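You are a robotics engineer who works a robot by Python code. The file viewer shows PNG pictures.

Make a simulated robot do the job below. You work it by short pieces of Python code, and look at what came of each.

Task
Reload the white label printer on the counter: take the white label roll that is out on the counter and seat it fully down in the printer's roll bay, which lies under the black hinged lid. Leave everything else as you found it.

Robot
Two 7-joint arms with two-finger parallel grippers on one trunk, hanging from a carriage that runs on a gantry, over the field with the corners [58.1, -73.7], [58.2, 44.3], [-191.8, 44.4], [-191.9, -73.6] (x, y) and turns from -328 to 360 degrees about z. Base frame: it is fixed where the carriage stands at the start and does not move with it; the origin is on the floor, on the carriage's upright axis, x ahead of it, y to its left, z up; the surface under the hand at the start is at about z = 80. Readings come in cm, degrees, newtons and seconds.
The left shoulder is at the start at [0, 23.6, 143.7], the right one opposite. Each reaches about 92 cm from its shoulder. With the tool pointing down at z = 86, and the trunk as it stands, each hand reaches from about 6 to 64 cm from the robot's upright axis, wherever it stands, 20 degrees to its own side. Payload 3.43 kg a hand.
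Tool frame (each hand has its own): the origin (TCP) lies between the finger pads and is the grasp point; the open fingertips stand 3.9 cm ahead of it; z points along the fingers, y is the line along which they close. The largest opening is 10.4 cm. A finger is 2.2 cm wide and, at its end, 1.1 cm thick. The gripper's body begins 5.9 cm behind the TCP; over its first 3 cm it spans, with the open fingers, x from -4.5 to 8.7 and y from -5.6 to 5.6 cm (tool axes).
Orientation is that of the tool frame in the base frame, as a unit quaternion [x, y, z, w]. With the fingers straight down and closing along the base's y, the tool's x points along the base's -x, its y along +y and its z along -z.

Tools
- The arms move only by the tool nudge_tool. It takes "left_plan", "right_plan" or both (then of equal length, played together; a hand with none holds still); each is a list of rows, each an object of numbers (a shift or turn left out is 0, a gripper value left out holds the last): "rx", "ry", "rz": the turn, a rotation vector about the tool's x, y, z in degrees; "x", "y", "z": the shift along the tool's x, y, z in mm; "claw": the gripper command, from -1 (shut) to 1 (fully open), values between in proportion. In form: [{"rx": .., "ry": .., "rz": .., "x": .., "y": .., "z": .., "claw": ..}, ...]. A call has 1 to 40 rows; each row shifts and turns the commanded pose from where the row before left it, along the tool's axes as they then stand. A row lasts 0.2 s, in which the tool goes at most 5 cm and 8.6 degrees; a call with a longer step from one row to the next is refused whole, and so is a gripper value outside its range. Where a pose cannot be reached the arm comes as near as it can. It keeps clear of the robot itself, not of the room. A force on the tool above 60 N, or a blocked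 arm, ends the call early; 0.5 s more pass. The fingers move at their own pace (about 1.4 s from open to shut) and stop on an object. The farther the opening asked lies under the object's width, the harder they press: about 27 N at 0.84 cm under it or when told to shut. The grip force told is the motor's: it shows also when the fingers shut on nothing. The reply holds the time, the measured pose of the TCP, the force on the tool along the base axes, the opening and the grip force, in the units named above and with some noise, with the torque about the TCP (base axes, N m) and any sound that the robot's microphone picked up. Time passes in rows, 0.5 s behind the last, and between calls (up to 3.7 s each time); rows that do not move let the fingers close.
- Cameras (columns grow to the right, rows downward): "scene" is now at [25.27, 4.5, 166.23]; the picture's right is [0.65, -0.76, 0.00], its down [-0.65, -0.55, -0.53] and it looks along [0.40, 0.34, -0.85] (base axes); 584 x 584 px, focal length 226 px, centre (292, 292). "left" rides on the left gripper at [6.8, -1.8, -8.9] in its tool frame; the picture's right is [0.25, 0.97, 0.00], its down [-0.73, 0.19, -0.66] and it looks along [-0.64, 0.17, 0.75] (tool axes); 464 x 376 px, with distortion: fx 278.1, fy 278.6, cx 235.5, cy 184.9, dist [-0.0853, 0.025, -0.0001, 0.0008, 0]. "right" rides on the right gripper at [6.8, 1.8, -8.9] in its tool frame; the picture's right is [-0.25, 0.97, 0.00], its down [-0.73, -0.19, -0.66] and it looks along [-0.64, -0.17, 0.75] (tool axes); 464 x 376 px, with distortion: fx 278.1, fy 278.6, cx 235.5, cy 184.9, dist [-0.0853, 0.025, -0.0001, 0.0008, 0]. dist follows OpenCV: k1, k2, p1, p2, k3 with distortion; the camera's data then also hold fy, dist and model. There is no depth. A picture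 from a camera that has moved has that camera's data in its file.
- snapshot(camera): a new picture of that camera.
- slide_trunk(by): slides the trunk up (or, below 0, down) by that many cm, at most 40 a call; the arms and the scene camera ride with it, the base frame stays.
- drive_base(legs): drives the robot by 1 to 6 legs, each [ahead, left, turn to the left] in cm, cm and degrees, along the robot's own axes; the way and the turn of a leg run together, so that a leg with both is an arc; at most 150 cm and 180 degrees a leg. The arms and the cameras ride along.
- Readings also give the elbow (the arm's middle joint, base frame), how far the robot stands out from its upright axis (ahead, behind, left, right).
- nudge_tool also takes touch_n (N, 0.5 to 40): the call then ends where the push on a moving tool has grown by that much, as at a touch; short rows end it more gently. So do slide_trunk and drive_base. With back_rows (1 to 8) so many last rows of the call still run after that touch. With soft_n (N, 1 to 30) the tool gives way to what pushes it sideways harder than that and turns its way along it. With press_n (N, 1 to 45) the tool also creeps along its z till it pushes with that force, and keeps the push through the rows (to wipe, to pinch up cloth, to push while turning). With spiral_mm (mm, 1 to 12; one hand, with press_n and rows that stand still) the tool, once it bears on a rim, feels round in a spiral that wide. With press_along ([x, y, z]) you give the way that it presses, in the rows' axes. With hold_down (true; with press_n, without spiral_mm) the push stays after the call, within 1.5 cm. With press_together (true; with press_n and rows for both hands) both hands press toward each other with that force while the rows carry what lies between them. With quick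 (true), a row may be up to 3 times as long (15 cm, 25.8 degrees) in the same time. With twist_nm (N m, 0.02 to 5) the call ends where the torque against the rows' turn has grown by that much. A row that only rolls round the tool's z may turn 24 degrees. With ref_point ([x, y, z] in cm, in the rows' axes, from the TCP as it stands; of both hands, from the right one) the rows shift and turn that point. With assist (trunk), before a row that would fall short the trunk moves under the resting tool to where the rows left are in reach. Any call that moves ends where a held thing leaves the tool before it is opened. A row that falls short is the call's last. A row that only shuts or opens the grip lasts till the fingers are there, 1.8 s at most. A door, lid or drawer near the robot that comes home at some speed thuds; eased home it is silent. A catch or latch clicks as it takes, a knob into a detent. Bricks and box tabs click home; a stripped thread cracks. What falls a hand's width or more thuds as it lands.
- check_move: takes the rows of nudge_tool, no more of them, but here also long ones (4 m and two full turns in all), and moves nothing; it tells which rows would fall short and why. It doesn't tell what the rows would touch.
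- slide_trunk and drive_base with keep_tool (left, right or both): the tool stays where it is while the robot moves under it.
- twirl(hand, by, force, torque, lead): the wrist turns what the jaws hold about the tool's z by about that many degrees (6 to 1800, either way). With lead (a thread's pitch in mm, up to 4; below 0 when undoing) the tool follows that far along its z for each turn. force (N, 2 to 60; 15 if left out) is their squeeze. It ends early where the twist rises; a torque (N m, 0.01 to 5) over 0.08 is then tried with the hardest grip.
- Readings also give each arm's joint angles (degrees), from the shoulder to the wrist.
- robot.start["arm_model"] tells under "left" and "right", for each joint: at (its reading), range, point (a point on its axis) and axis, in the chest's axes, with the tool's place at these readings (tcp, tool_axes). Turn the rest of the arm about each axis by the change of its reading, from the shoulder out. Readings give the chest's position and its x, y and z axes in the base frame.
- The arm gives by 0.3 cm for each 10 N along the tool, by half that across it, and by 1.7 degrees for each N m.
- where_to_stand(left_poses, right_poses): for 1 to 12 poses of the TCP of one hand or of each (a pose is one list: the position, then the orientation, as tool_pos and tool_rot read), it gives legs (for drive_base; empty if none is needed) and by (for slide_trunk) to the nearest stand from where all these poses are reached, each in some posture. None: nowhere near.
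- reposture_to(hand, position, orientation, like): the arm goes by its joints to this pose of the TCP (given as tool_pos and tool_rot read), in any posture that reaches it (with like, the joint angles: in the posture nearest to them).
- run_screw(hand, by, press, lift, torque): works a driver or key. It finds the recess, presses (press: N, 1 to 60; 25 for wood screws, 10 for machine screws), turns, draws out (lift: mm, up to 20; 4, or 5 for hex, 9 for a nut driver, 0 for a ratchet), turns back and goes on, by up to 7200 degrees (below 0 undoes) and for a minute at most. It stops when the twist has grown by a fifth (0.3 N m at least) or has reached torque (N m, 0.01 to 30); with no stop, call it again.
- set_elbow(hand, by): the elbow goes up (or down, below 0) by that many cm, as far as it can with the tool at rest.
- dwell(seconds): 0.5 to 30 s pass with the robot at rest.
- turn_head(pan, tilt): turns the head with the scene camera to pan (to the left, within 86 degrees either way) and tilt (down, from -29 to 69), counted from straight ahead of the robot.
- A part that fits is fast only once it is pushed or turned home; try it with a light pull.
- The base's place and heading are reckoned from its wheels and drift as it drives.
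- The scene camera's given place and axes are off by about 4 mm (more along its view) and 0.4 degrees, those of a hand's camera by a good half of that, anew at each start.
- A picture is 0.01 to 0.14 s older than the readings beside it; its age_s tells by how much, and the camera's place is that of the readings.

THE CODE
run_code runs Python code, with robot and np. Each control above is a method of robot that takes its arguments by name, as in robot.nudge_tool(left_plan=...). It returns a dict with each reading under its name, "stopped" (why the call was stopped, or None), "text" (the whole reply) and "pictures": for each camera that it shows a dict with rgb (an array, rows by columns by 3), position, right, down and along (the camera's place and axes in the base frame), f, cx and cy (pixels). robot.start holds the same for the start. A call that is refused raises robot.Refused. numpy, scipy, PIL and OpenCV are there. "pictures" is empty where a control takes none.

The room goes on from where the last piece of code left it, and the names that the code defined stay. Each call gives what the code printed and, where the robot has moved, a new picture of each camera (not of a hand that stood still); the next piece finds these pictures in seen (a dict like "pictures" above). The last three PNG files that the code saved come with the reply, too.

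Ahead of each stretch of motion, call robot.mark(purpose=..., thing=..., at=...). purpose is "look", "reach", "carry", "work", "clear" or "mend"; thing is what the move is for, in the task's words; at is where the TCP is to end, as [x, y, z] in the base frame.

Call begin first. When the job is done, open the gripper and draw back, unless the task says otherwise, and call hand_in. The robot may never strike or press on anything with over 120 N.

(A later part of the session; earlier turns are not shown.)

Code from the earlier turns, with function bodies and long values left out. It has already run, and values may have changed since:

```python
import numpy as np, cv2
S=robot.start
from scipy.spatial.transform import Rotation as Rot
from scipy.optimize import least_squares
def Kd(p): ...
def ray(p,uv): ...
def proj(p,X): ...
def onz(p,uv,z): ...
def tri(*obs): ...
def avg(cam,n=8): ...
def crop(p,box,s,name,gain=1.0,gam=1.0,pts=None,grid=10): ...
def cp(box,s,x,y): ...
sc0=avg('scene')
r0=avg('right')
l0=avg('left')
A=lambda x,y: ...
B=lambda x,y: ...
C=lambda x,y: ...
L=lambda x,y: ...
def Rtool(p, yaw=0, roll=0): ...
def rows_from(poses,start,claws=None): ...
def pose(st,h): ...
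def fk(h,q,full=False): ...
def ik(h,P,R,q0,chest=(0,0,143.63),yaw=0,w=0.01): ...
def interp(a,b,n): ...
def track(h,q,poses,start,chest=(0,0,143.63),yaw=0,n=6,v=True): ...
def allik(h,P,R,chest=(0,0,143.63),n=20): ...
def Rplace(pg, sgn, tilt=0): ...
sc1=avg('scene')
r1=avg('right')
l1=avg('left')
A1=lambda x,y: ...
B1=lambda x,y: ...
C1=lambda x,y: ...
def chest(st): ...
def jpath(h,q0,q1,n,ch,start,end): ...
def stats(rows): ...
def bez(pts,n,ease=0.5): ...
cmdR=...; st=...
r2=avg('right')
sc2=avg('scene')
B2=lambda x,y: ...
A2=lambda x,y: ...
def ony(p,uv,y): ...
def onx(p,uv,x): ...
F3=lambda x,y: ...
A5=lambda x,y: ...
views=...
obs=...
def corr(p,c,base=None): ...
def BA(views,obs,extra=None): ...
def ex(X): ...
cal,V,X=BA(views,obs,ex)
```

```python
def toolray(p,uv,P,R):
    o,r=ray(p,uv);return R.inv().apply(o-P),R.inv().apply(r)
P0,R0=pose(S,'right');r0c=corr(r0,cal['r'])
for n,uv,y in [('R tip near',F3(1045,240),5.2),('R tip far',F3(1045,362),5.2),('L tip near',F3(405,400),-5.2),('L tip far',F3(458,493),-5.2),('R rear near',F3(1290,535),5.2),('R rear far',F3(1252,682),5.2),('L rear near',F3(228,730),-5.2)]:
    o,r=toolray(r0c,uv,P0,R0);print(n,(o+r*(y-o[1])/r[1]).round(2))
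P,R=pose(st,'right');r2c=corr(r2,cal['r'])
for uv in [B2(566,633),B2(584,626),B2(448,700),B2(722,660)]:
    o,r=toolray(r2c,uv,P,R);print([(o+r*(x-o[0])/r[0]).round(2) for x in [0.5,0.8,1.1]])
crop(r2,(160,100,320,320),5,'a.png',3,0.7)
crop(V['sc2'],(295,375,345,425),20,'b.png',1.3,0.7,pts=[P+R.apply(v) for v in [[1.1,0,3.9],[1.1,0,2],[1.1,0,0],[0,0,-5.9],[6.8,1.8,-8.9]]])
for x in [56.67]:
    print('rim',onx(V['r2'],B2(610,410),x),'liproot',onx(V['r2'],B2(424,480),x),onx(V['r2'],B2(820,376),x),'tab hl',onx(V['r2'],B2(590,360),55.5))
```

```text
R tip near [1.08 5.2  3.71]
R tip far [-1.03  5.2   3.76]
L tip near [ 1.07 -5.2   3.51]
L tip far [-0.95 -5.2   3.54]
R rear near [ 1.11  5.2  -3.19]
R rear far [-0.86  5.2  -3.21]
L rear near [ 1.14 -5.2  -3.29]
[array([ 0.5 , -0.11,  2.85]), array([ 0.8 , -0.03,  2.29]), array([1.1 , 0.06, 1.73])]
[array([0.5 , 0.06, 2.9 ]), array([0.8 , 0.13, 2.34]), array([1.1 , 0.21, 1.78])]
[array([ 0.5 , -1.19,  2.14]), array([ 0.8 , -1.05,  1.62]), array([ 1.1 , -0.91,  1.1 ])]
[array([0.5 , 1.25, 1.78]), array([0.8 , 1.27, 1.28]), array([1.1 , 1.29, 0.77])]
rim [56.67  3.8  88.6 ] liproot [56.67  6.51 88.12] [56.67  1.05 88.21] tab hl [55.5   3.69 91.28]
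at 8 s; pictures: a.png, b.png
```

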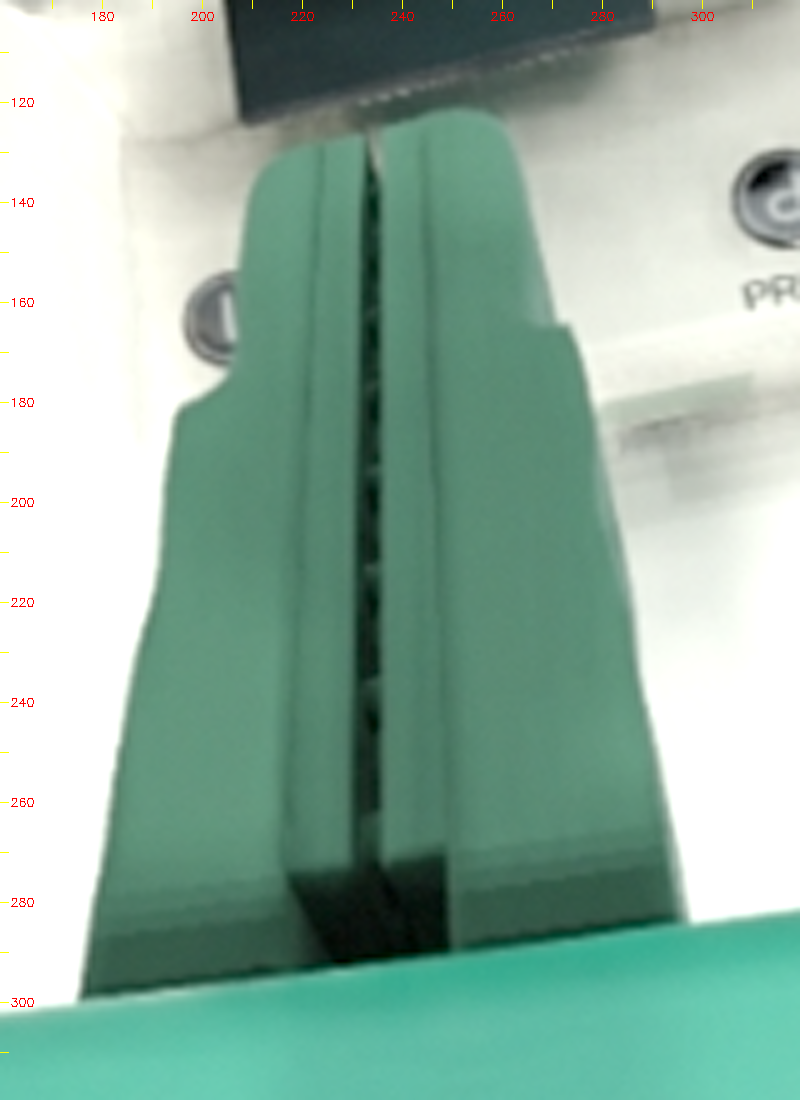

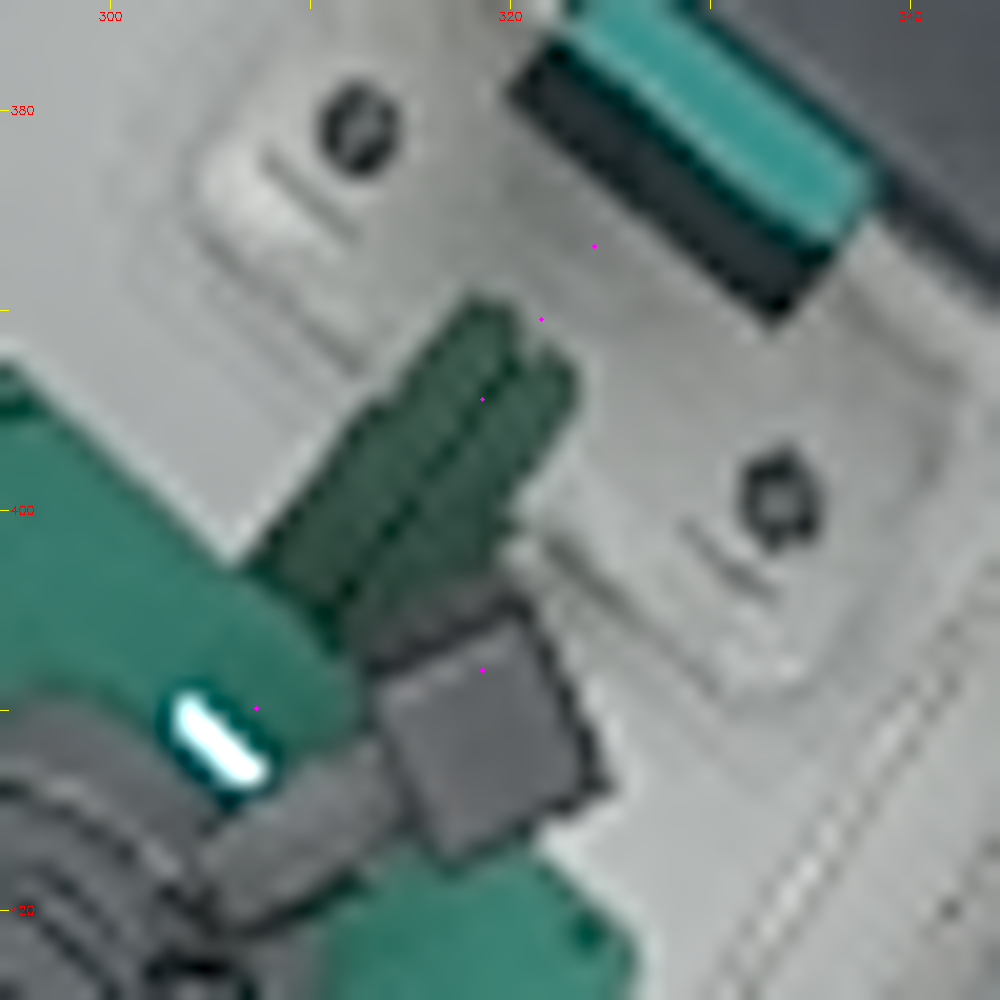

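```python
def line(a,b,n,ease=0.6):
    w=(a[1].inv()*b[1]).as_rotvec();out=[]
    for s in np.arange(1,n+1)/n:
        u=(1-ease)*s+ease*(3*s*s-2*s**3)
        out.append((np.array(a[0])+(np.array(b[0])-np.array(a[0]))*u,a[1]*Rot.from_rotvec(w*u)))
    return out
def claw(w): return 2*w/10.4-1
for p,uv in [(V['r1'],B1(560,850)),(V['r0'],B(500,1123))]: print([onz(p,uv,z).round(2) for z in (92,92.5,93)])
H=np.array([74.0,3.8,88.6]);piv0=np.array([55.85,3.8,91.05])
def arc(th,H,piv0,zp=3.0,p0=12,k=0.7):
    c=H+Rot.from_euler('y',th,degrees=True).apply(piv0-H);R=Rtool(p0+k*th,0,180)
    return c-R.apply([0,0,zp]),R
pre=(np.array([51.3,3.8,92.04]),Rtool(12,0,180))
test=[pre]+[arc(t,H,piv0) for t in (0,20,40,60,80,95,110)]
track('right',st['right_joint angles'],test,pose(st,'right'),chest(st))
print(robot.check_move(right_plan=rows_from(test,pose(st,'right')))['text'])
```

```text
[array([74.92,  3.58, 92.  ]), array([74.5 ,  3.51, 92.5 ]), array([74.07,  3.44, 93.  ])]
[array([75.02,  3.77, 92.  ]), array([74.36,  3.7 , 92.5 ]), array([73.7 ,  3.63, 93.  ])]
[51.3  3.8 92. ] [-57.  -6.  -9.  88.  76.  65.  85.] 0.0
[52.9  3.8 91.7] [-55.  -4.  -9.  86.  75.  62.  86.] 0.0
[55.1  3.8 98.4] [-50. -10.  -0. 101. 106.  64.  51.] 0.0
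[ 59.4   3.8 104.1] [-42.  -3.   6. 103. 124.  80.  21.] 0.0
[ 65.3   3.8 108. ] [-34.  11.  10.  92. 130.  99.   1.] 0.0
[ 72.1   3.8 109.7] [-28.  31.   9.  70. 134. 110. -10.] 0.0
[ 77.4   3.8 109.4] [-24.  55.  -0.  44. 141. 107. -10.] 0.0
[ 82.5   3.8 107.8] [-21.  79. -13.  19. 151.  94.  -7.] 4.51
right hand would fall short: row 8 (row 8: the arm is stretched; short by 3.5 cm and 7.0 degrees; no clear posture reaches the last pose from here; with assist the robot looks for a place from which the rows are in reach)
at 8 s; pictures: scene
```

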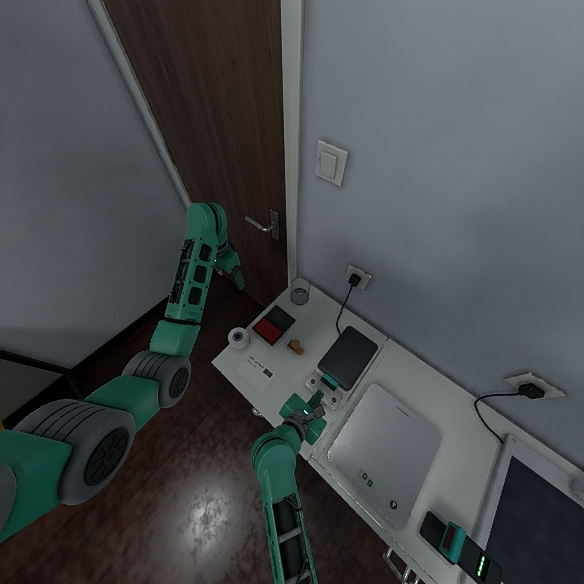

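```python
Rg=Rtool(8,0,180)
pre=(np.array([56.37,3.8,91.05])-Rg.apply([-0.45,0,3.4+1.5]),Rg);print(pre[0])
path=line(cmdR,pre,6)
rows=rows_from(path,cmdR,[claw(6.4)]*6);print(stats(rows))
robot.mark(purpose="reach",thing="tab of the black hinged lid",at=[float(v) for v in pre[0]])
st=robot.nudge_tool(right_plan=rows);print(st['text']);cmdR=pre
r3=avg('right');crop(r3,(120,0,360,200),5,'a.png',2,0.6)
```

```text
[51.58031436  3.8        92.17756883]
(6, np.float64(7.295676175387162), np.float64(5.70000000000001))
clock: 9.9
left_tool_pos: [58.2, 50.0, 105.43]
left_tool_rot: [0.002, 1.0, 0.0, 0.0]
left_force: [-0.2, 0.0, 0.3]
left_wrist_torque: [0.0, -0.05, -0.02]
left_grip_width: 10.41
left_grasp_force: 0.1
left_joint angles: [30.1, 18.0, 12.5, 81.3, 121.3, 146.1, 91.2]
left_elbow: [26.92, 31.62, 116.36]
right_tool_pos: [51.5, 3.79, 91.99]
right_tool_rot: [0.755, 0.001, 0.656, 0.002]
right_force: [-0.4, 0.2, 0.4]
right_wrist_torque: [0.01, 0.02, -0.04]
right_grip_width: 6.45
right_grasp_force: 0.0
right_joint angles: [-57.1, -5.5, -7.9, 84.2, 68.9, 66.2, 89.5]
right_elbow: [11.54, -24.97, 111.04]
right joints allow a turn about the tool's z of: [80.0, -260.0]
trunk travel left (down, up): [-45.0, 19.0]
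robot x, y, heading: [12.59, -0.17, -0.4]
stands out: [50.9, 9.8, 56.6, 33.4]
chest position: [12.52, 0.04, 143.67]
chest axes: [[1.0, -0.0016, 0.0], [0.0016, 1.0, -0.0001], [0.0, 0.0001, 1.0]]
head pan, tilt: [40.5, 58.2]
at 10 s; pictures: scene, right, a.png
```

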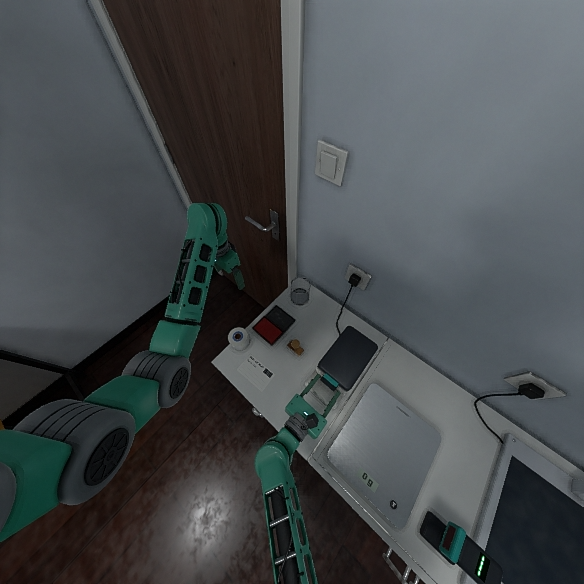

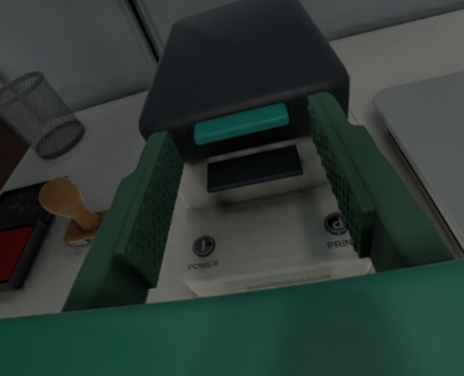

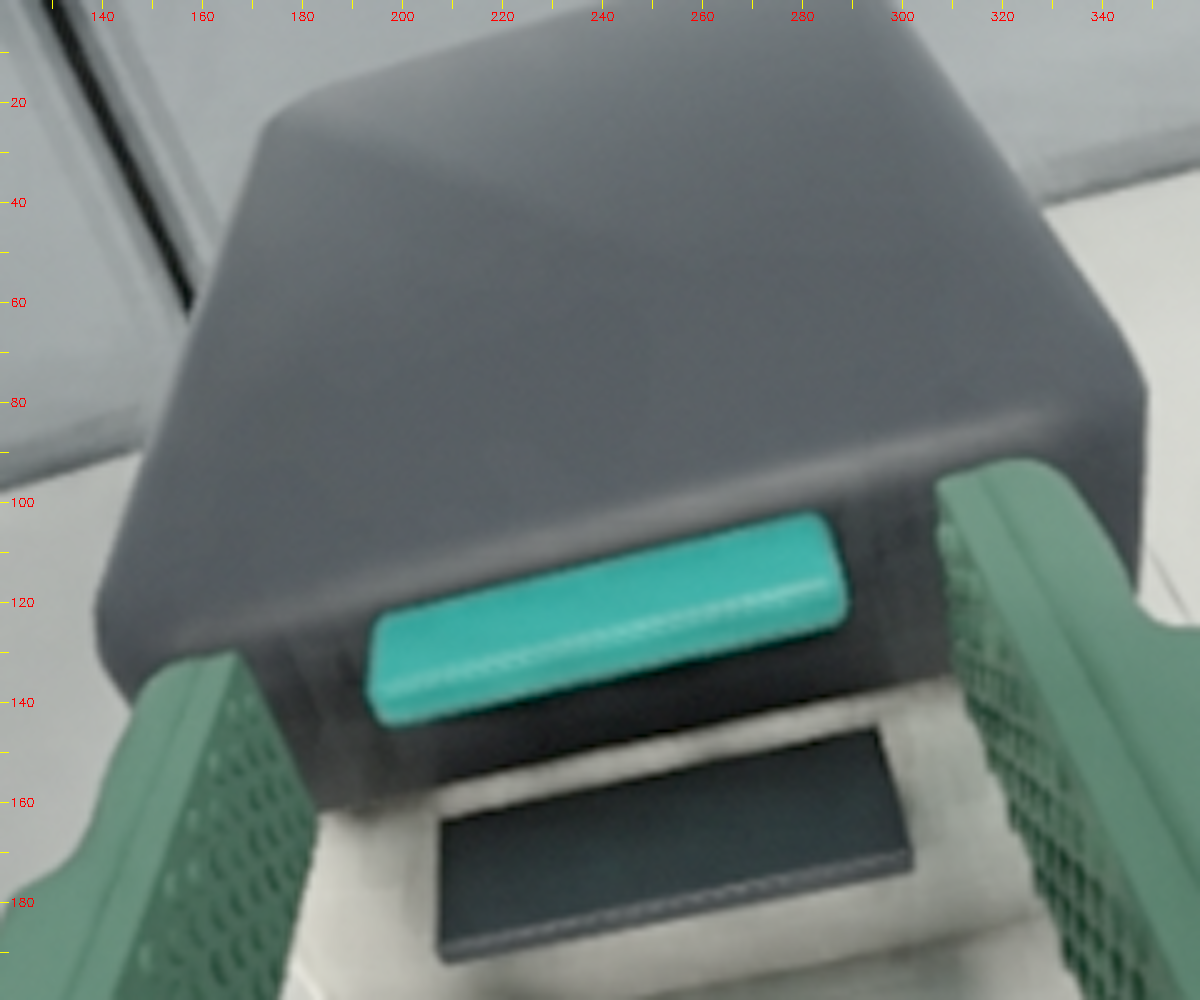

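```python
views['r3']=(r3,'r',1)
obs['tabBL']['r3']=B2(372,615);obs['tabBR']['r3']=B2(826,508)
obs['tabFL']['r3']=B2(374,731);obs['tabFR']['r3']=B2(852,620)
obs['lipL']['r3']=B2(437,960);obs['lipR']['r3']=B2(914,864)
obs['liprootL']=dict(r2=B2(424,480),r3=B2(441,820));obs['liprootR']=dict(r2=B2(820,376),r3=B2(877,725))
obs['power']['r3']=(204,246);obs['knob']['r3']=(60,196.5)
cal,V,X=BA(views,obs,ex)
def mpose(h,n=8):
    rs=[robot.snapshot(camera=h) for _ in range(n)]
    return np.mean([r[h+'_tool_pos'] for r in rs],0),Rot.from_quat([r[h+'_tool_rot'] for r in rs]).mean(),np.mean([r[h+'_force'] for r in rs],0)
try:
    P,R,Fm=mpose('right');print(P,Fm)
except Exception as e:
    print(e);P,R=pose(st,'right')
r3c=corr(r3,cal['r'])
for uv,y in [(B2(236,653),-3.22),(B2(938,480),3.22)]:
    o,r=toolray(r3c,uv,P,R);print((o+r*(y-o[1])/r[1]).round(2),(o+r*(1.1-o[0])/r[0]).round(2))
for n in ['tabBL','tabBR','tabFL','tabFR']: print(n,R.inv().apply(X[n]-P).round(2))
print(onx(V['r3'],B2(640,735),56.67))
```

```text
{'s': array([ 0.04,  0.08, -0.02, -0.38,  0.06, -0.27]), 'r': array([-0.18, -0.24,  0.52, -0.03, -0.03,  0.04]), 'l': array([ 0.06, -0.05, -0.48,  0.03, -0.08,  0.18])} [-0.09  0.   -0.01] 22.26605559838164
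print [53.41 -0.62 83.86] {'sc0': [0.2, 0.1], 'r0': [0.0, 0.3], 'sc1': [0.1, -0.2], 'r2': [-0.0, 0.6], 'sc2': [0.1, -0.2]}
power [53.39  8.2  83.86] {'sc0': [0.2, -0.1], 'r0': [0.1, 0.1], 'sc1': [0.1, 0.0], 'sc2': [0.0, 0.2], 'r3': [-0.2, 0.1]}
knob [59.19 20.95 85.86] {'sc0': [-0.2, 0.2], 'r0': [-0.0, 0.2], 'sc1': [-0.1, -0.2], 'r2': [0.5, 0.3], 'r3': [-0.3, -0.5]}
stampmark [58.07 21.39 79.88] {'r0': [0.0, 0.1], 'r2': [0.0, 0.1]}
lipL [54.5   6.55 88.04] {'r0': [0.0, 0.4], 'r2': [-0.1, 0.2], 'sc1': [-0.3, 0.0], 'sc0': [-0.4, -0.0], 'r3': [0.4, -0.2]}
lipR [54.52  1.04 88.03] {'r0': [-0.2, 0.2], 'r2': [0.0, -0.2], 'sc1': [-0.1, 0.3], 'r3': [-0.2, 0.1]}
tabBL [56.62  6.25 91.39] {'r0': [-0.1, -0.5], 'r2': [-0.4, -0.2], 'sc1': [0.2, -0.1], 'r3': [0.3, 0.2]}
tabBR [56.65  1.28 91.38] {'r0': [0.7, -0.3], 'r2': [0.4, -0.1], 'sc1': [0.0, -0.0], 'r3': [-0.1, -0.1]}
tabFL [55.39  6.36 90.82] {'r0': [-0.3, -0.3], 'r2': [-0.5, -0.2], 'sc1': [-0.2, 0.2], 'r3': [0.3, -0.2]}
tabFR [55.4   1.28 90.83] {'r0': [-0.2, -0.1], 'r2': [-0.0, -0.2], 'sc1': [0.2, -0.1], 'r3': [-0.0, 0.3]}
roll [47.36 39.21 85.49] {'sc0': [-0.1, -0.0], 'l0': [-0.0, 0.1], 'sc1': [0.0, 0.1]}
redFR [54.29 28.8  81.16] {'sc0': [-0.1, -0.5], 'l0': [-0.3, -0.4], 'sc1': [-0.1, -0.3], 'r2': [0.4, 0.0]}
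redBR [60.64 28.83 81.15] {'sc0': [0.1, -0.3], 'l0': [0.3, -0.6], 'sc1': [0.2, -0.0], 'r2': [-0.2, -0.5], 'l1': [-0.0, -0.5]}
inkBR [68.05 28.54 80.55] {'sc0': [-0.1, -0.1], 'sc1': [0.1, -0.0], 'r2': [0.1, 0.3], 'l1': [-0.1, 0.2]}
inkBL [68.15 39.25 80.55] {'sc0': [-0.1, 0.3], 'sc1': [-0.1, 0.2], 'l0': [0.1, 0.9]}
dot [64.26 31.94 80.06] {'sc0': [0.2, 0.5], 'r2': [-0.3, 0.2], 'l1': [0.1, 0.4]}
bar [45.73 22.76 79.67] {'sc0': [-0.0, 0.1], 'sc1': [0.1, -0.1], 'r2': [0.0, 0.1]}
T [ 42.75 -28.07  83.21] {'r0': [0.0, 0.0], 'sc2': [-0.0, 0.0]}
zero [ 42.98 -18.84  83.36] {'r0': [-0.2, 0.1], 'sc2': [-0.1, -0.1]}
H [ 65.33 -17.61  83.36] {'r0': [1.1, -0.2], 'r1': [-0.3, -0.2], 'sc2': [0.3, 0.0]}
seam [86.67 -4.36 80.01] {'r0': [-0.3, -0.3], 'r1': [-0.1, 0.6], 'sc2': [-0.3, -0.0]}
cBL [86.61 41.56 79.67] {'l0': [-0.2, -0.2], 'l1': [0.2, 0.1]}
cFL [34.64 41.72 79.67] {'sc0': [0.1, -0.2], 'sc1': [-0.1, 0.1]}
liprootL [56.49  6.47 88.35] {'r2': [-0.3, 0.1], 'r3': [0.3, -0.1]}
liprootR [56.59  1.06 88.29] {'r2': [0.3, -0.1], 'r3': [-0.2, 0.1]}
'right_tool_pos'
[ 1.16 -3.22  2.95] [ 1.1  -3.28  3.08]
[1.49 3.22 2.34] [1.1  3.35 3.16]
tabBL [ 0.13 -2.47  5.15]
tabBR [0.11 2.5  5.19]
tabFL [-0.61 -2.57  4.01]
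tabFR [-0.61  2.5   4.03]
[56.67  3.82 88.85]
at 10 s; pictures: none, as the robot has not moved
```

```python
rows=[dict(x=0.8,z=8,claw=claw(5.8)),dict(x=0.7,z=6),dict(z=4),dict(z=2),dict(claw=claw(4.4))]
cmdR=(cmdR[0]+cmdR[1].apply([0.15,0,2.0]),cmdR[1])
robot.mark(purpose="reach",thing="tab of the black hinged lid",at=[float(v) for v in cmdR[0]])
st=robot.nudge_tool(right_plan=rows,touch_n=4);print(st['text'])
r4=avg('right');crop(r4,(120,0,360,200),5,'a.png',2,0.6)
```

```text
clock: 12.5
left_tool_pos: [58.18, 50.05, 105.45]
left_tool_rot: [0.002, 1.0, 0.0, 0.0]
left_force: [0.1, -0.7, -0.1]
left_wrist_torque: [0.0, 0.01, -0.01]
left_grip_width: 10.41
left_grasp_force: 0.0
left_joint angles: [30.1, 18.0, 12.5, 81.3, 121.3, 146.1, 91.2]
left_elbow: [26.92, 31.62, 116.36]
right_tool_pos: [53.64, 3.66, 91.96]
right_tool_rot: [0.755, 0.001, 0.656, 0.001]
right_force: [-1.8, 2.8, -0.5]
right_wrist_torque: [-0.02, 0.05, -0.11]
right_grip_width: 5.03
right_grasp_force: 16.1
right_joint angles: [-54.0, -3.4, -7.8, 81.9, 68.7, 62.4, 91.1]
right_elbow: [12.25, -23.88, 110.55]
right joints allow a turn about the tool's z of: [80.0, -260.0]
trunk travel left (down, up): [-45.0, 19.0]
robot x, y, heading: [12.59, -0.16, -0.4]
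stands out: [50.9, 9.9, 56.7, 33.5]
chest position: [12.51, 0.07, 143.67]
chest axes: [[1.0, -0.0015, -0.0002], [0.0015, 1.0, 0.0003], [0.0002, -0.0003, 1.0]]
head pan, tilt: [40.5, 58.2]
at 13 s; pictures: scene, right, a.png
```

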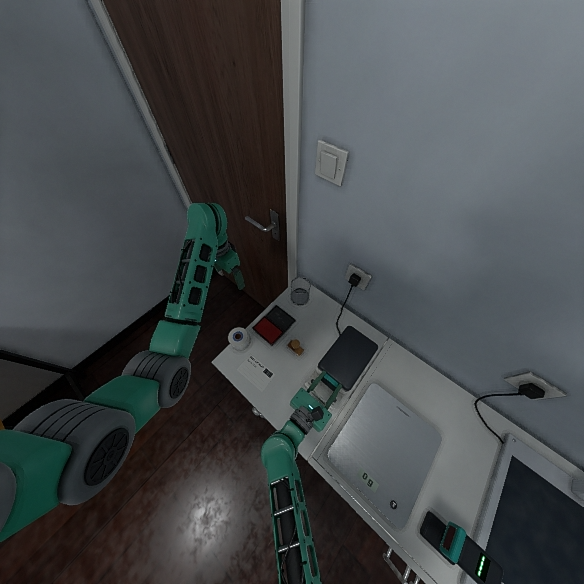

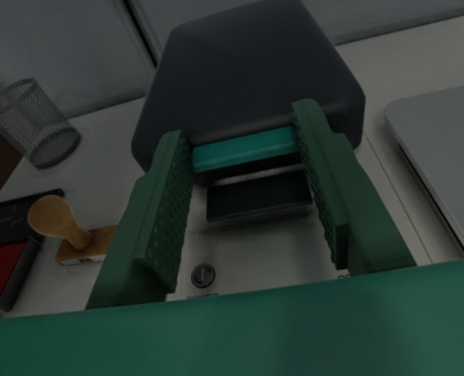

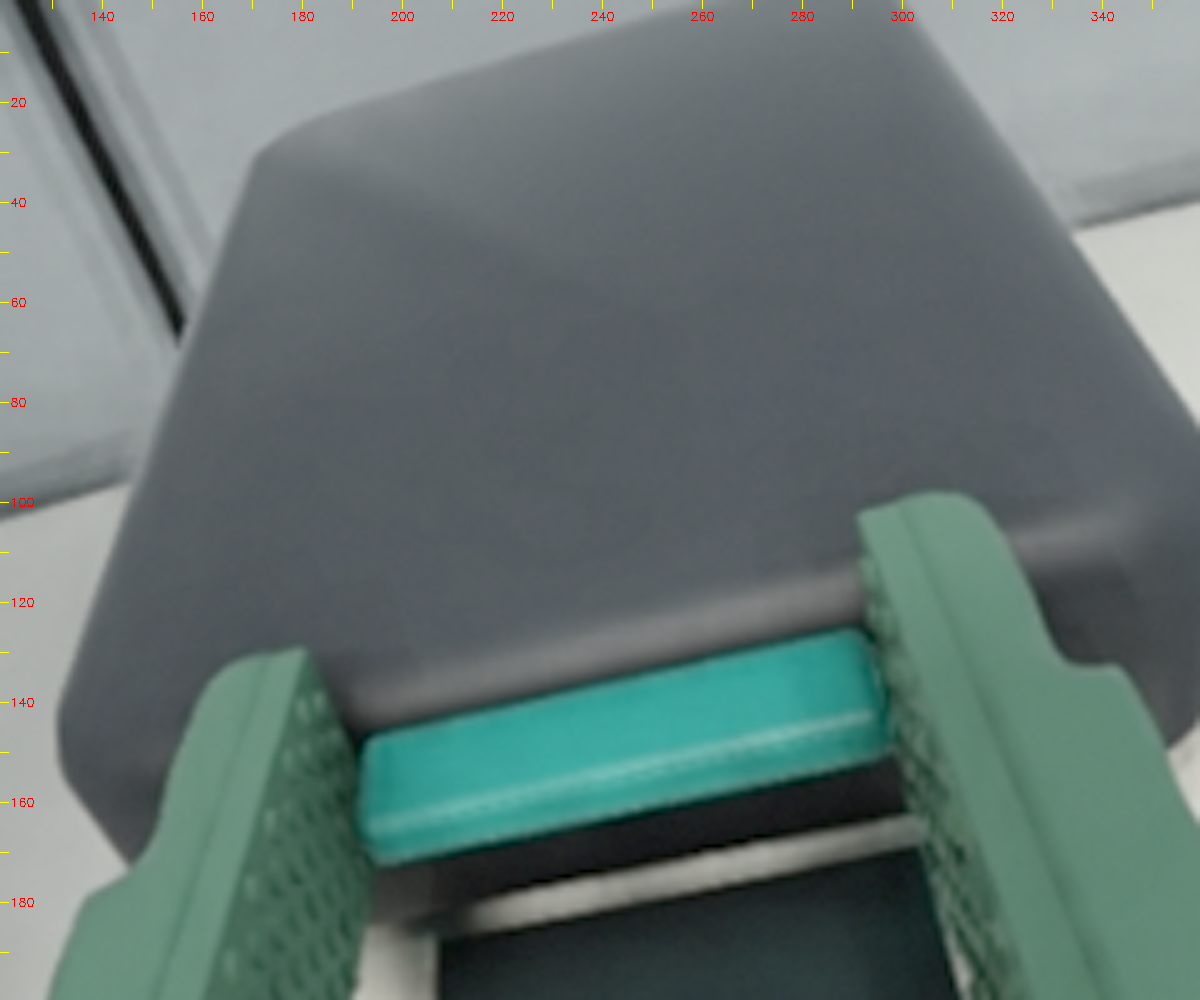

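```python
pv=np.array([-0.45,0,2.4])
P,R=pose(st,'right');piv0=P+R.apply(pv);print(piv0)
H=np.array([74.0,piv0[1],88.8])
def pitch(th): return 8+0.8*th
def arc(th,H,piv0,p):
    c=H+Rot.from_euler('y',th,degrees=True).apply(piv0-H);R=Rtool(p,0,180)
    return c-R.apply(pv),R
ths=[1,2.5,5,8,12,16,20,24,27.5,30]
path=[arc(t,H,piv0,pitch(t)) for t in ths]
rows=rows_from(path,arc(0,H,piv0,8));print(stats(rows))
robot.mark(purpose="work",thing="black hinged lid: open it",at=[float(v) for v in path[-1][0]])
st=robot.nudge_tool(right_plan=rows,soft_n=2);print(st['text'])
print('planned',path[-1][0],path[-1][1].as_quat())
r5=avg('right');crop(r5,(120,0,360,240),5,'a.png',2,0.6)
```

```text
[55.9536489   3.65825553 91.1792787 ]
(10, np.float64(14.060335336756456), np.float64(3.2000000000000153))
clock: 14.9
left_tool_pos: [58.15, 49.99, 105.41]
left_tool_rot: [0.002, 1.0, 0.0, 0.0]
left_force: [0.2, 0.4, 0.0]
left_wrist_torque: [0.01, 0.0, 0.0]
left_grip_width: 10.41
left_grasp_force: 0.0
left_joint angles: [30.1, 18.0, 12.5, 81.3, 121.4, 146.1, 91.3]
left_elbow: [26.92, 31.62, 116.36]
right_tool_pos: [57.43, 3.87, 101.62]
right_tool_rot: [0.876, 0.005, 0.483, 0.001]
right_force: [-5.3, -1.6, 2.3]
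right_wrist_torque: [0.08, 0.1, -0.06]
right_grip_width: 5.03
right_grasp_force: 16.2
right_joint angles: [-45.5, -8.4, 5.6, 101.1, 116.6, 69.5, 35.2]
right_elbow: [12.79, -23.23, 111.48]
right joints allow a turn about the tool's z of: [130.0, -210.0]
trunk travel left (down, up): [-45.0, 19.0]
robot x, y, heading: [12.59, -0.17, -0.4]
stands out: [50.8, 10.1, 56.6, 33.6]
chest position: [12.48, 0.03, 143.68]
chest axes: [[1.0, -0.0016, -0.0004], [0.0016, 1.0, -0.0001], [0.0004, 0.0001, 1.0]]
head pan, tilt: [40.5, 58.2]
planned [ 57.76418909   3.65825553 101.53711923] [8.74619707e-01 5.35550112e-17 4.84809620e-01 2.96860275e-17]
at 15 s; pictures: scene, right, a.png
```

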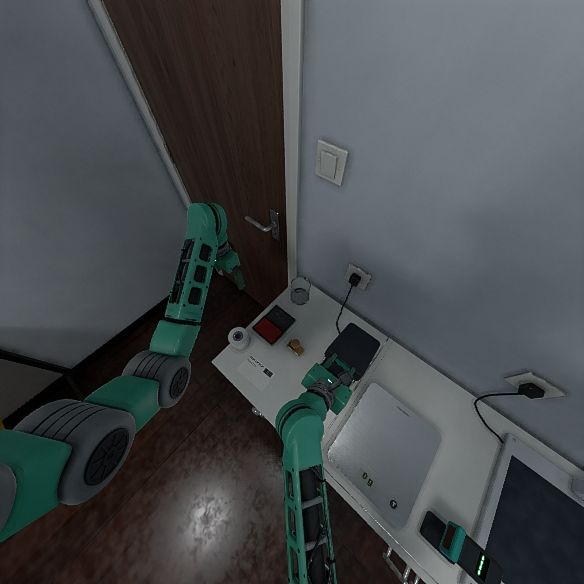

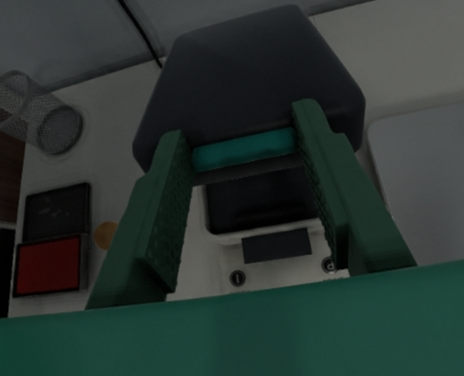

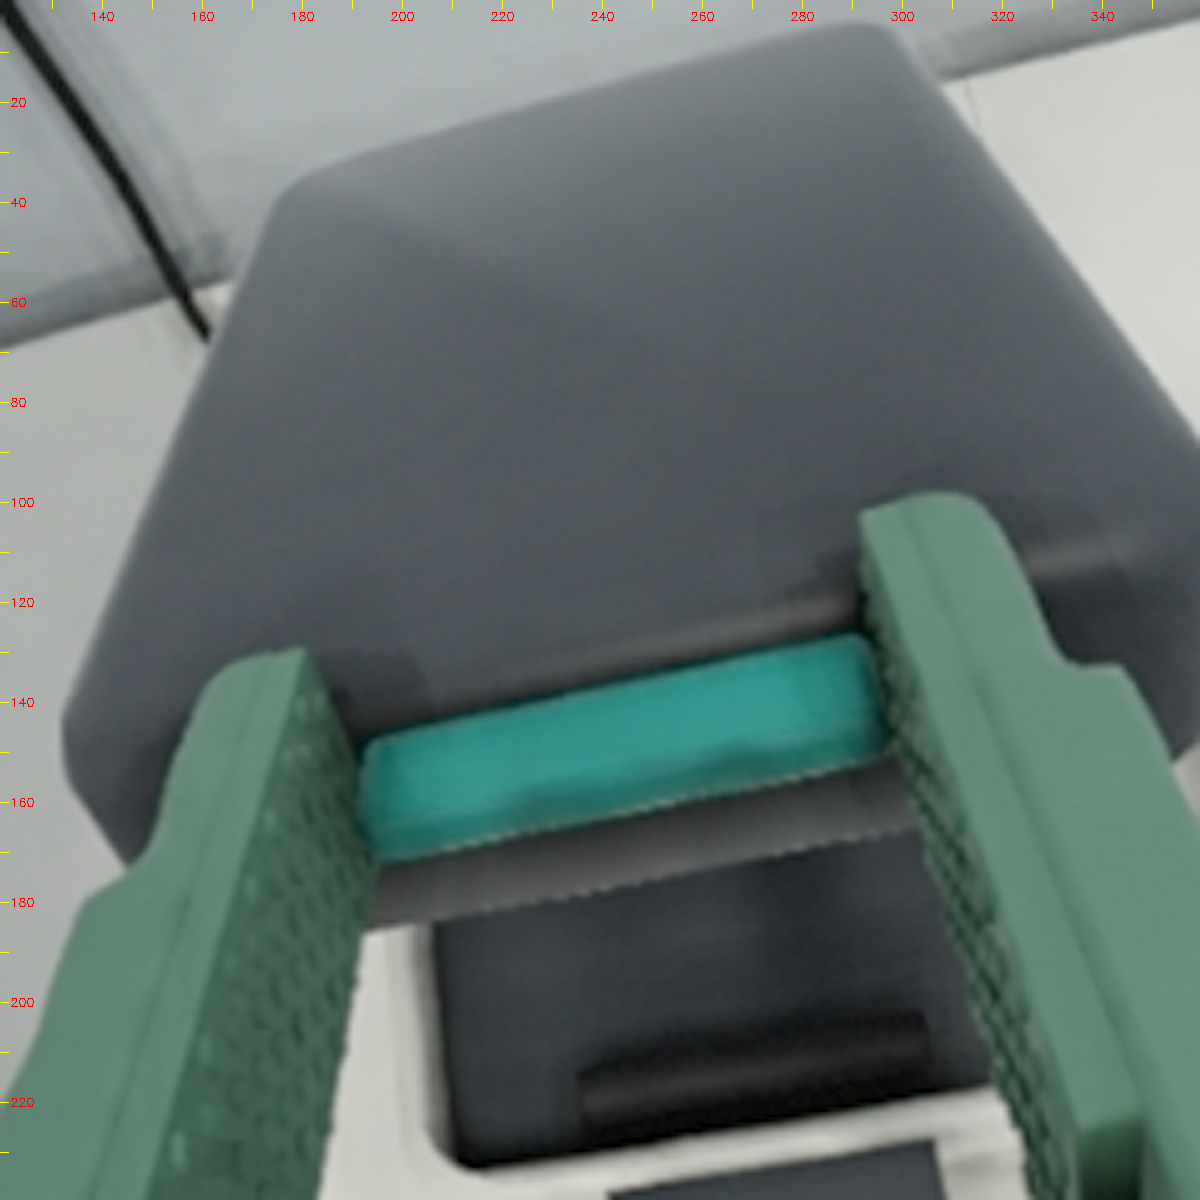

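```python
r4c=corr(r4,cal['r']);r5c=corr(r5,cal['r'])
print('buttons',proj(r5c,[X['power'],X['print'],X['lipL'],X['lipR']]))
crop(r5c,(180,160,360,310),6,'a.png',2,0.6,pts=[X['power'],X['print'],X['lipL'],X['lipR']])
def toolpose_from_cam(p,h='right'):
    # tool pose from the (averaged) nominal camera pose
    P0,R0=pose(S,h);p0=S['pictures'][h]
    Rc0=np.stack([p0['right'],p0['down'],p0['along']],1);Rc=np.stack([p['right'],p['down'],p['along']],1)
    Rt=Rot.from_matrix(Rc@Rc0.T@R0.as_matrix())
    off=np.array([6.8,1.8 if h=='right' else -1.8,-8.9])
    return p['position']-Rt.apply(off),Rt
for p in (r3,r4,r5): 
    P,R=toolpose_from_cam(p);print(P.round(2),R.as_quat().round(4),(P+R.apply(pv)).round(2))
# silhouette of the lid's back edge
def edge_v(p,u,v0,v1):
    col=p['rgb'][v0:v1,u-1:u+2].mean((1,2));g=np.abs(np.diff(col));i=g.argmax();w=g[max(i-1,0):i+2];return v0+.5+(w*np.arange(max(i-1,0),i+2)[:len(w)]).sum()/w.sum()
for p,pc in ((r4,r4c),(r5,r5c)):
    for u in (200,220,240):
        v=edge_v(p,u,0,40);o,r=ray(pc,(u,v));print(u,round(v,2),o.round(2),np.degrees(np.arctan2(-r[2],r[0])).round(2))
```

```text
buttons [[238.36848039 276.78527436]
 [330.01571397 263.82115767]
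 [245.8030454  263.05009185]
 [312.23967788 253.03016399]]
[51.38  3.8  92.03] [ 7.546e-01 -4.000e-04  6.562e-01  2.200e-03] [53.69  3.79 91.25]
[53.59  3.82 91.9 ] [0.7546 0.     0.6562 0.0017] [55.91  3.81 91.13]
[ 57.44   3.95 101.6 ] [0.8759 0.0033 0.4824 0.0013] [59.23  3.95 99.93]
200 17.61 [46.25  2.28 99.69] 15.47
220 11.47 [46.25  2.28 99.69] 15.45
240 5.57 [46.25  2.28 99.69] 15.45
200 27.67 [ 53.97   2.41 111.72] 41.43
220 22.24 [ 53.97   2.41 111.72] 41.48
240 16.47 [ 53.97   2.41 111.72] 41.46
at 15 s; pictures: a.png
```

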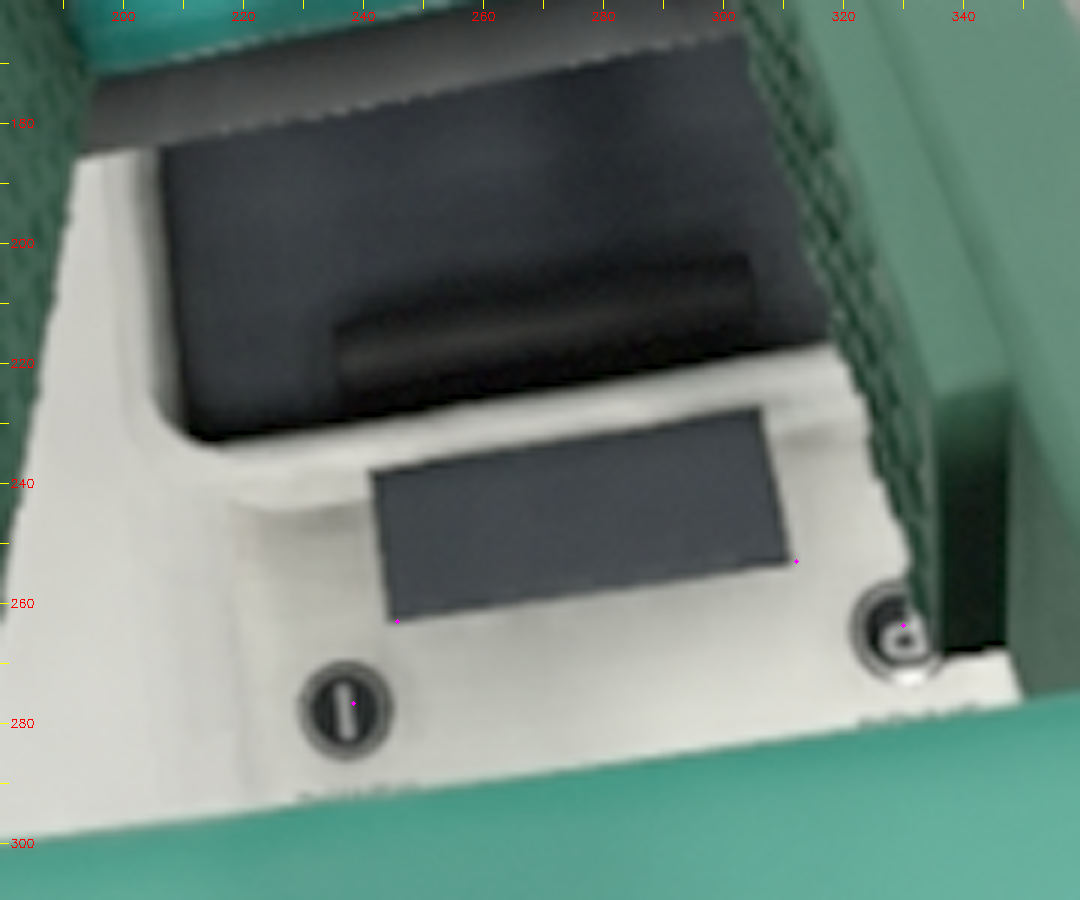

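```python
H=np.array([75.35,3.9,88.82]);piv0=np.array([55.91,3.9,91.13])
th0=27.8
def pitch(th): return float(np.interp(th,[27.8,45,60,72,85,100,112],[32.3,47,56,60,61,58,50]))
ths=[30,34,39,44,49,54,59,64,69,73.5,77.5,80]
path=[arc(t,H,piv0,pitch(t)) for t in ths]
s0=arc(th0,H,piv0,32.3);print(s0[0])
s0=(s0[0]+0.13*np.array([0.823,0,-0.568]),s0[1])
rows=rows_from(path,s0);print(stats(rows))
robot.mark(purpose="work",thing="black hinged lid: open it",at=[float(v) for v in path[-1][0]])
st=robot.nudge_tool(right_plan=rows,soft_n=2);print(st['text'])
print('planned',path[-1][0],path[-1][1].as_quat())
r6=avg('right');crop(r6,(100,0,400,320),4,'a.png',2,0.6)
P,R=toolpose_from_cam(r6);print(P,(P+R.apply(pv)).round(2),np.linalg.norm((P+R.apply(pv)-H)[[0,2]]))
```

```text
[ 57.44292914   3.9        101.5927518 ]
(12, np.float64(18.889174047486357), np.float64(4.273255813953496))
clock: 17.8
left_tool_pos: [58.22, 50.03, 105.45]
left_tool_rot: [0.002, 1.0, 0.0, 0.0]
left_force: [-0.4, -0.3, 0.2]
left_wrist_torque: [0.01, -0.06, -0.01]
left_grip_width: 10.41
left_grasp_force: 0.0
left_joint angles: [30.1, 18.0, 12.5, 81.3, 121.3, 146.1, 91.3]
left_elbow: [26.92, 31.62, 116.36]
right_tool_pos: [73.48, 3.94, 111.0]
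right_tool_rot: [0.966, 0.003, 0.257, -0.001]
right_force: [-1.7, 1.5, 3.3]
right_wrist_torque: [-0.01, 0.13, 0.04]
right_grip_width: 5.03
right_grasp_force: 16.5
right_joint angles: [-28.6, 27.8, 12.5, 70.9, 134.7, 102.0, -5.5]
right_elbow: [31.11, -13.66, 119.46]
right joints allow a turn about the tool's z of: [170.0, -170.0]
trunk travel left (down, up): [-45.0, 19.0]
robot x, y, heading: [12.59, -0.16, -0.4]
stands out: [64.4, 9.7, 56.7, 33.2]
chest position: [12.54, 0.06, 143.67]
chest axes: [[1.0, -0.0015, 0.0002], [0.0015, 1.0, 0.0001], [-0.0002, -0.0001, 1.0]]
head pan, tilt: [40.5, 58.2]
planned [ 73.46368332   3.9        110.67782084] [9.67301813e-01 5.92301534e-17 2.53628081e-01 1.55302409e-17]
[ 73.41350119   3.9295643  110.90668328] [ 74.21   3.93 108.6 ] 19.812063177858818
at 18 s; pictures: scene, right, a.png
```

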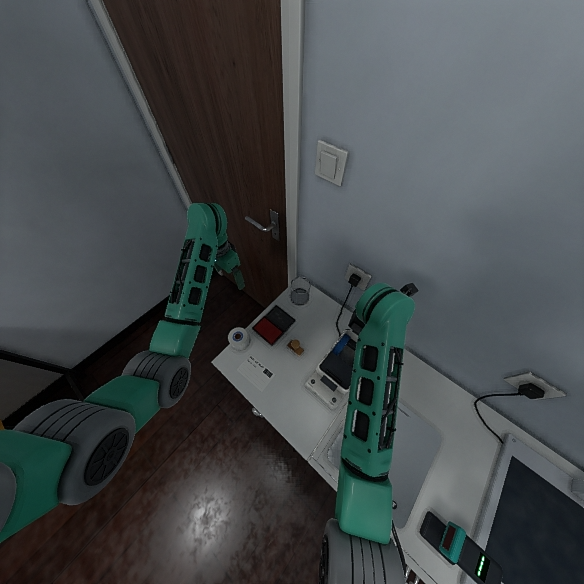

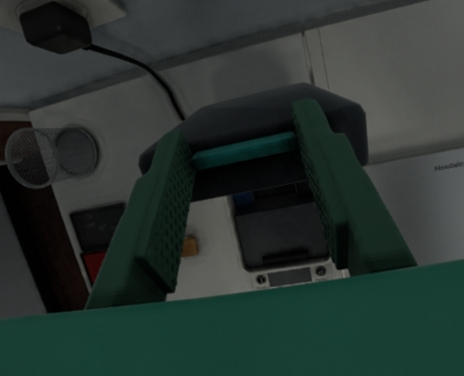

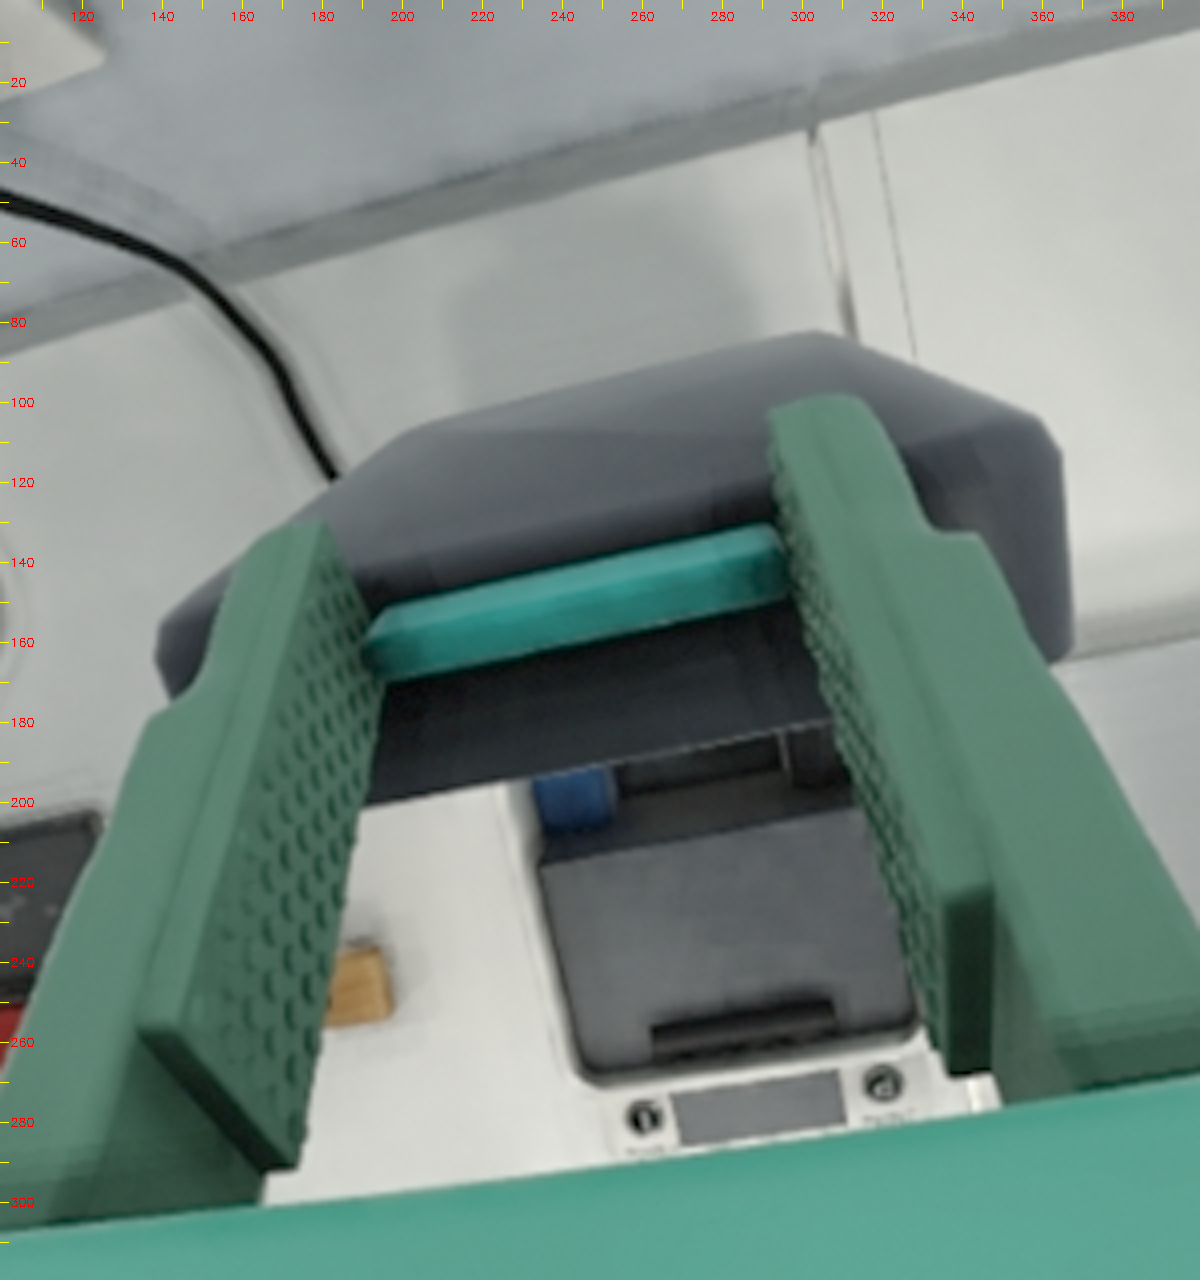

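```python
H=np.array([75.72,3.92,88.68]);piv0=np.array([55.91,3.92,91.13])
d=(P+R.apply(pv))-H;th1=np.degrees(np.arctan2(d[2],-d[0])-np.arctan2(2.45,19.81));print(th1)
def pitch(th): return float(np.interp(th,[th1,88,100,112],[60.2,60,56,50]))
ths=list(np.linspace(th1,100,16)[1:])
path=[arc(t,H,piv0,pitch(t)) for t in ths]
s0=arc(th1,H,piv0,60.2);s0=(s0[0]-[0,0,0.07],s0[1])
rows=rows_from(path,s0)+[{},{},{}];print(stats(rows[:-3]))
c=robot.check_move(right_plan=rows)['text'];print(c)
if 'every row is in reach' in c:
    robot.mark(purpose="work",thing="black hinged lid: open it",at=[float(v) for v in path[-1][0]])
    st=robot.nudge_tool(right_plan=rows,touch_n=4);print(st['text'])
    print('planned',path[-1][0],path[-1][1].as_quat())
    r7=avg('right');crop(r7,(100,0,400,320),4,'a.png',2,0.6)
    P,R=toolpose_from_cam(r7);print(P,(P+R.apply(pv)).round(2),np.linalg.norm((P+R.apply(pv)-H)[[0,2]]))
```

```text
78.62284037867452
(15, np.float64(5.0446166626048194), np.float64(0.47504799158501737))
every row is in reach
clock: 21.5
left_tool_pos: [58.23, 50.0, 105.44]
left_tool_rot: [0.002, 1.0, 0.0, 0.0]
left_force: [-0.6, -0.5, -0.1]
left_mean force: [-0.26, -0.29, -0.09]
left_wrist_torque: [-0.02, 0.02, -0.02]
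left_grip_width: 10.41
left_grasp_force: 0.1
left_joint angles: [30.1, 18.0, 12.5, 81.3, 121.3, 146.1, 91.2]
left_elbow: [26.92, 31.62, 116.36]
right_tool_pos: [80.81, 3.83, 110.13]
right_tool_rot: [0.956, 0.002, 0.293, -0.001]
right_force: [-0.8, -1.3, 4.0]
right_mean force: [-0.08, -1.12, 3.63]
right_wrist_torque: [0.01, 0.09, 0.0]
right_grip_width: 5.03
right_grasp_force: 15.6
right_joint angles: [-26.0, 41.3, 5.9, 55.6, 140.4, 85.7, 1.5]
right_elbow: [34.96, -12.66, 123.51]
right joints allow a turn about the tool's z of: [170.0, -170.0]
trunk travel left (down, up): [-45.0, 19.0]
robot x, y, heading: [12.59, -0.16, -0.4]
stands out: [70.8, 9.9, 56.6, 33.1]
chest position: [12.54, 0.03, 143.67]
chest axes: [[1.0, -0.0016, 0.0002], [0.0016, 1.0, -0.0001], [-0.0002, 0.0001, 1.0]]
head pan, tilt: [40.5, 58.2]
planned [ 80.60375333   3.92       110.00493053] [9.56304756e-01 5.85567779e-17 2.92371705e-01 1.79026036e-17]
[ 80.70328452   4.02257621 110.20882266] [ 81.67   4.02 107.97] 20.183240903522513
at 22 s; pictures: scene, right, a.png
```

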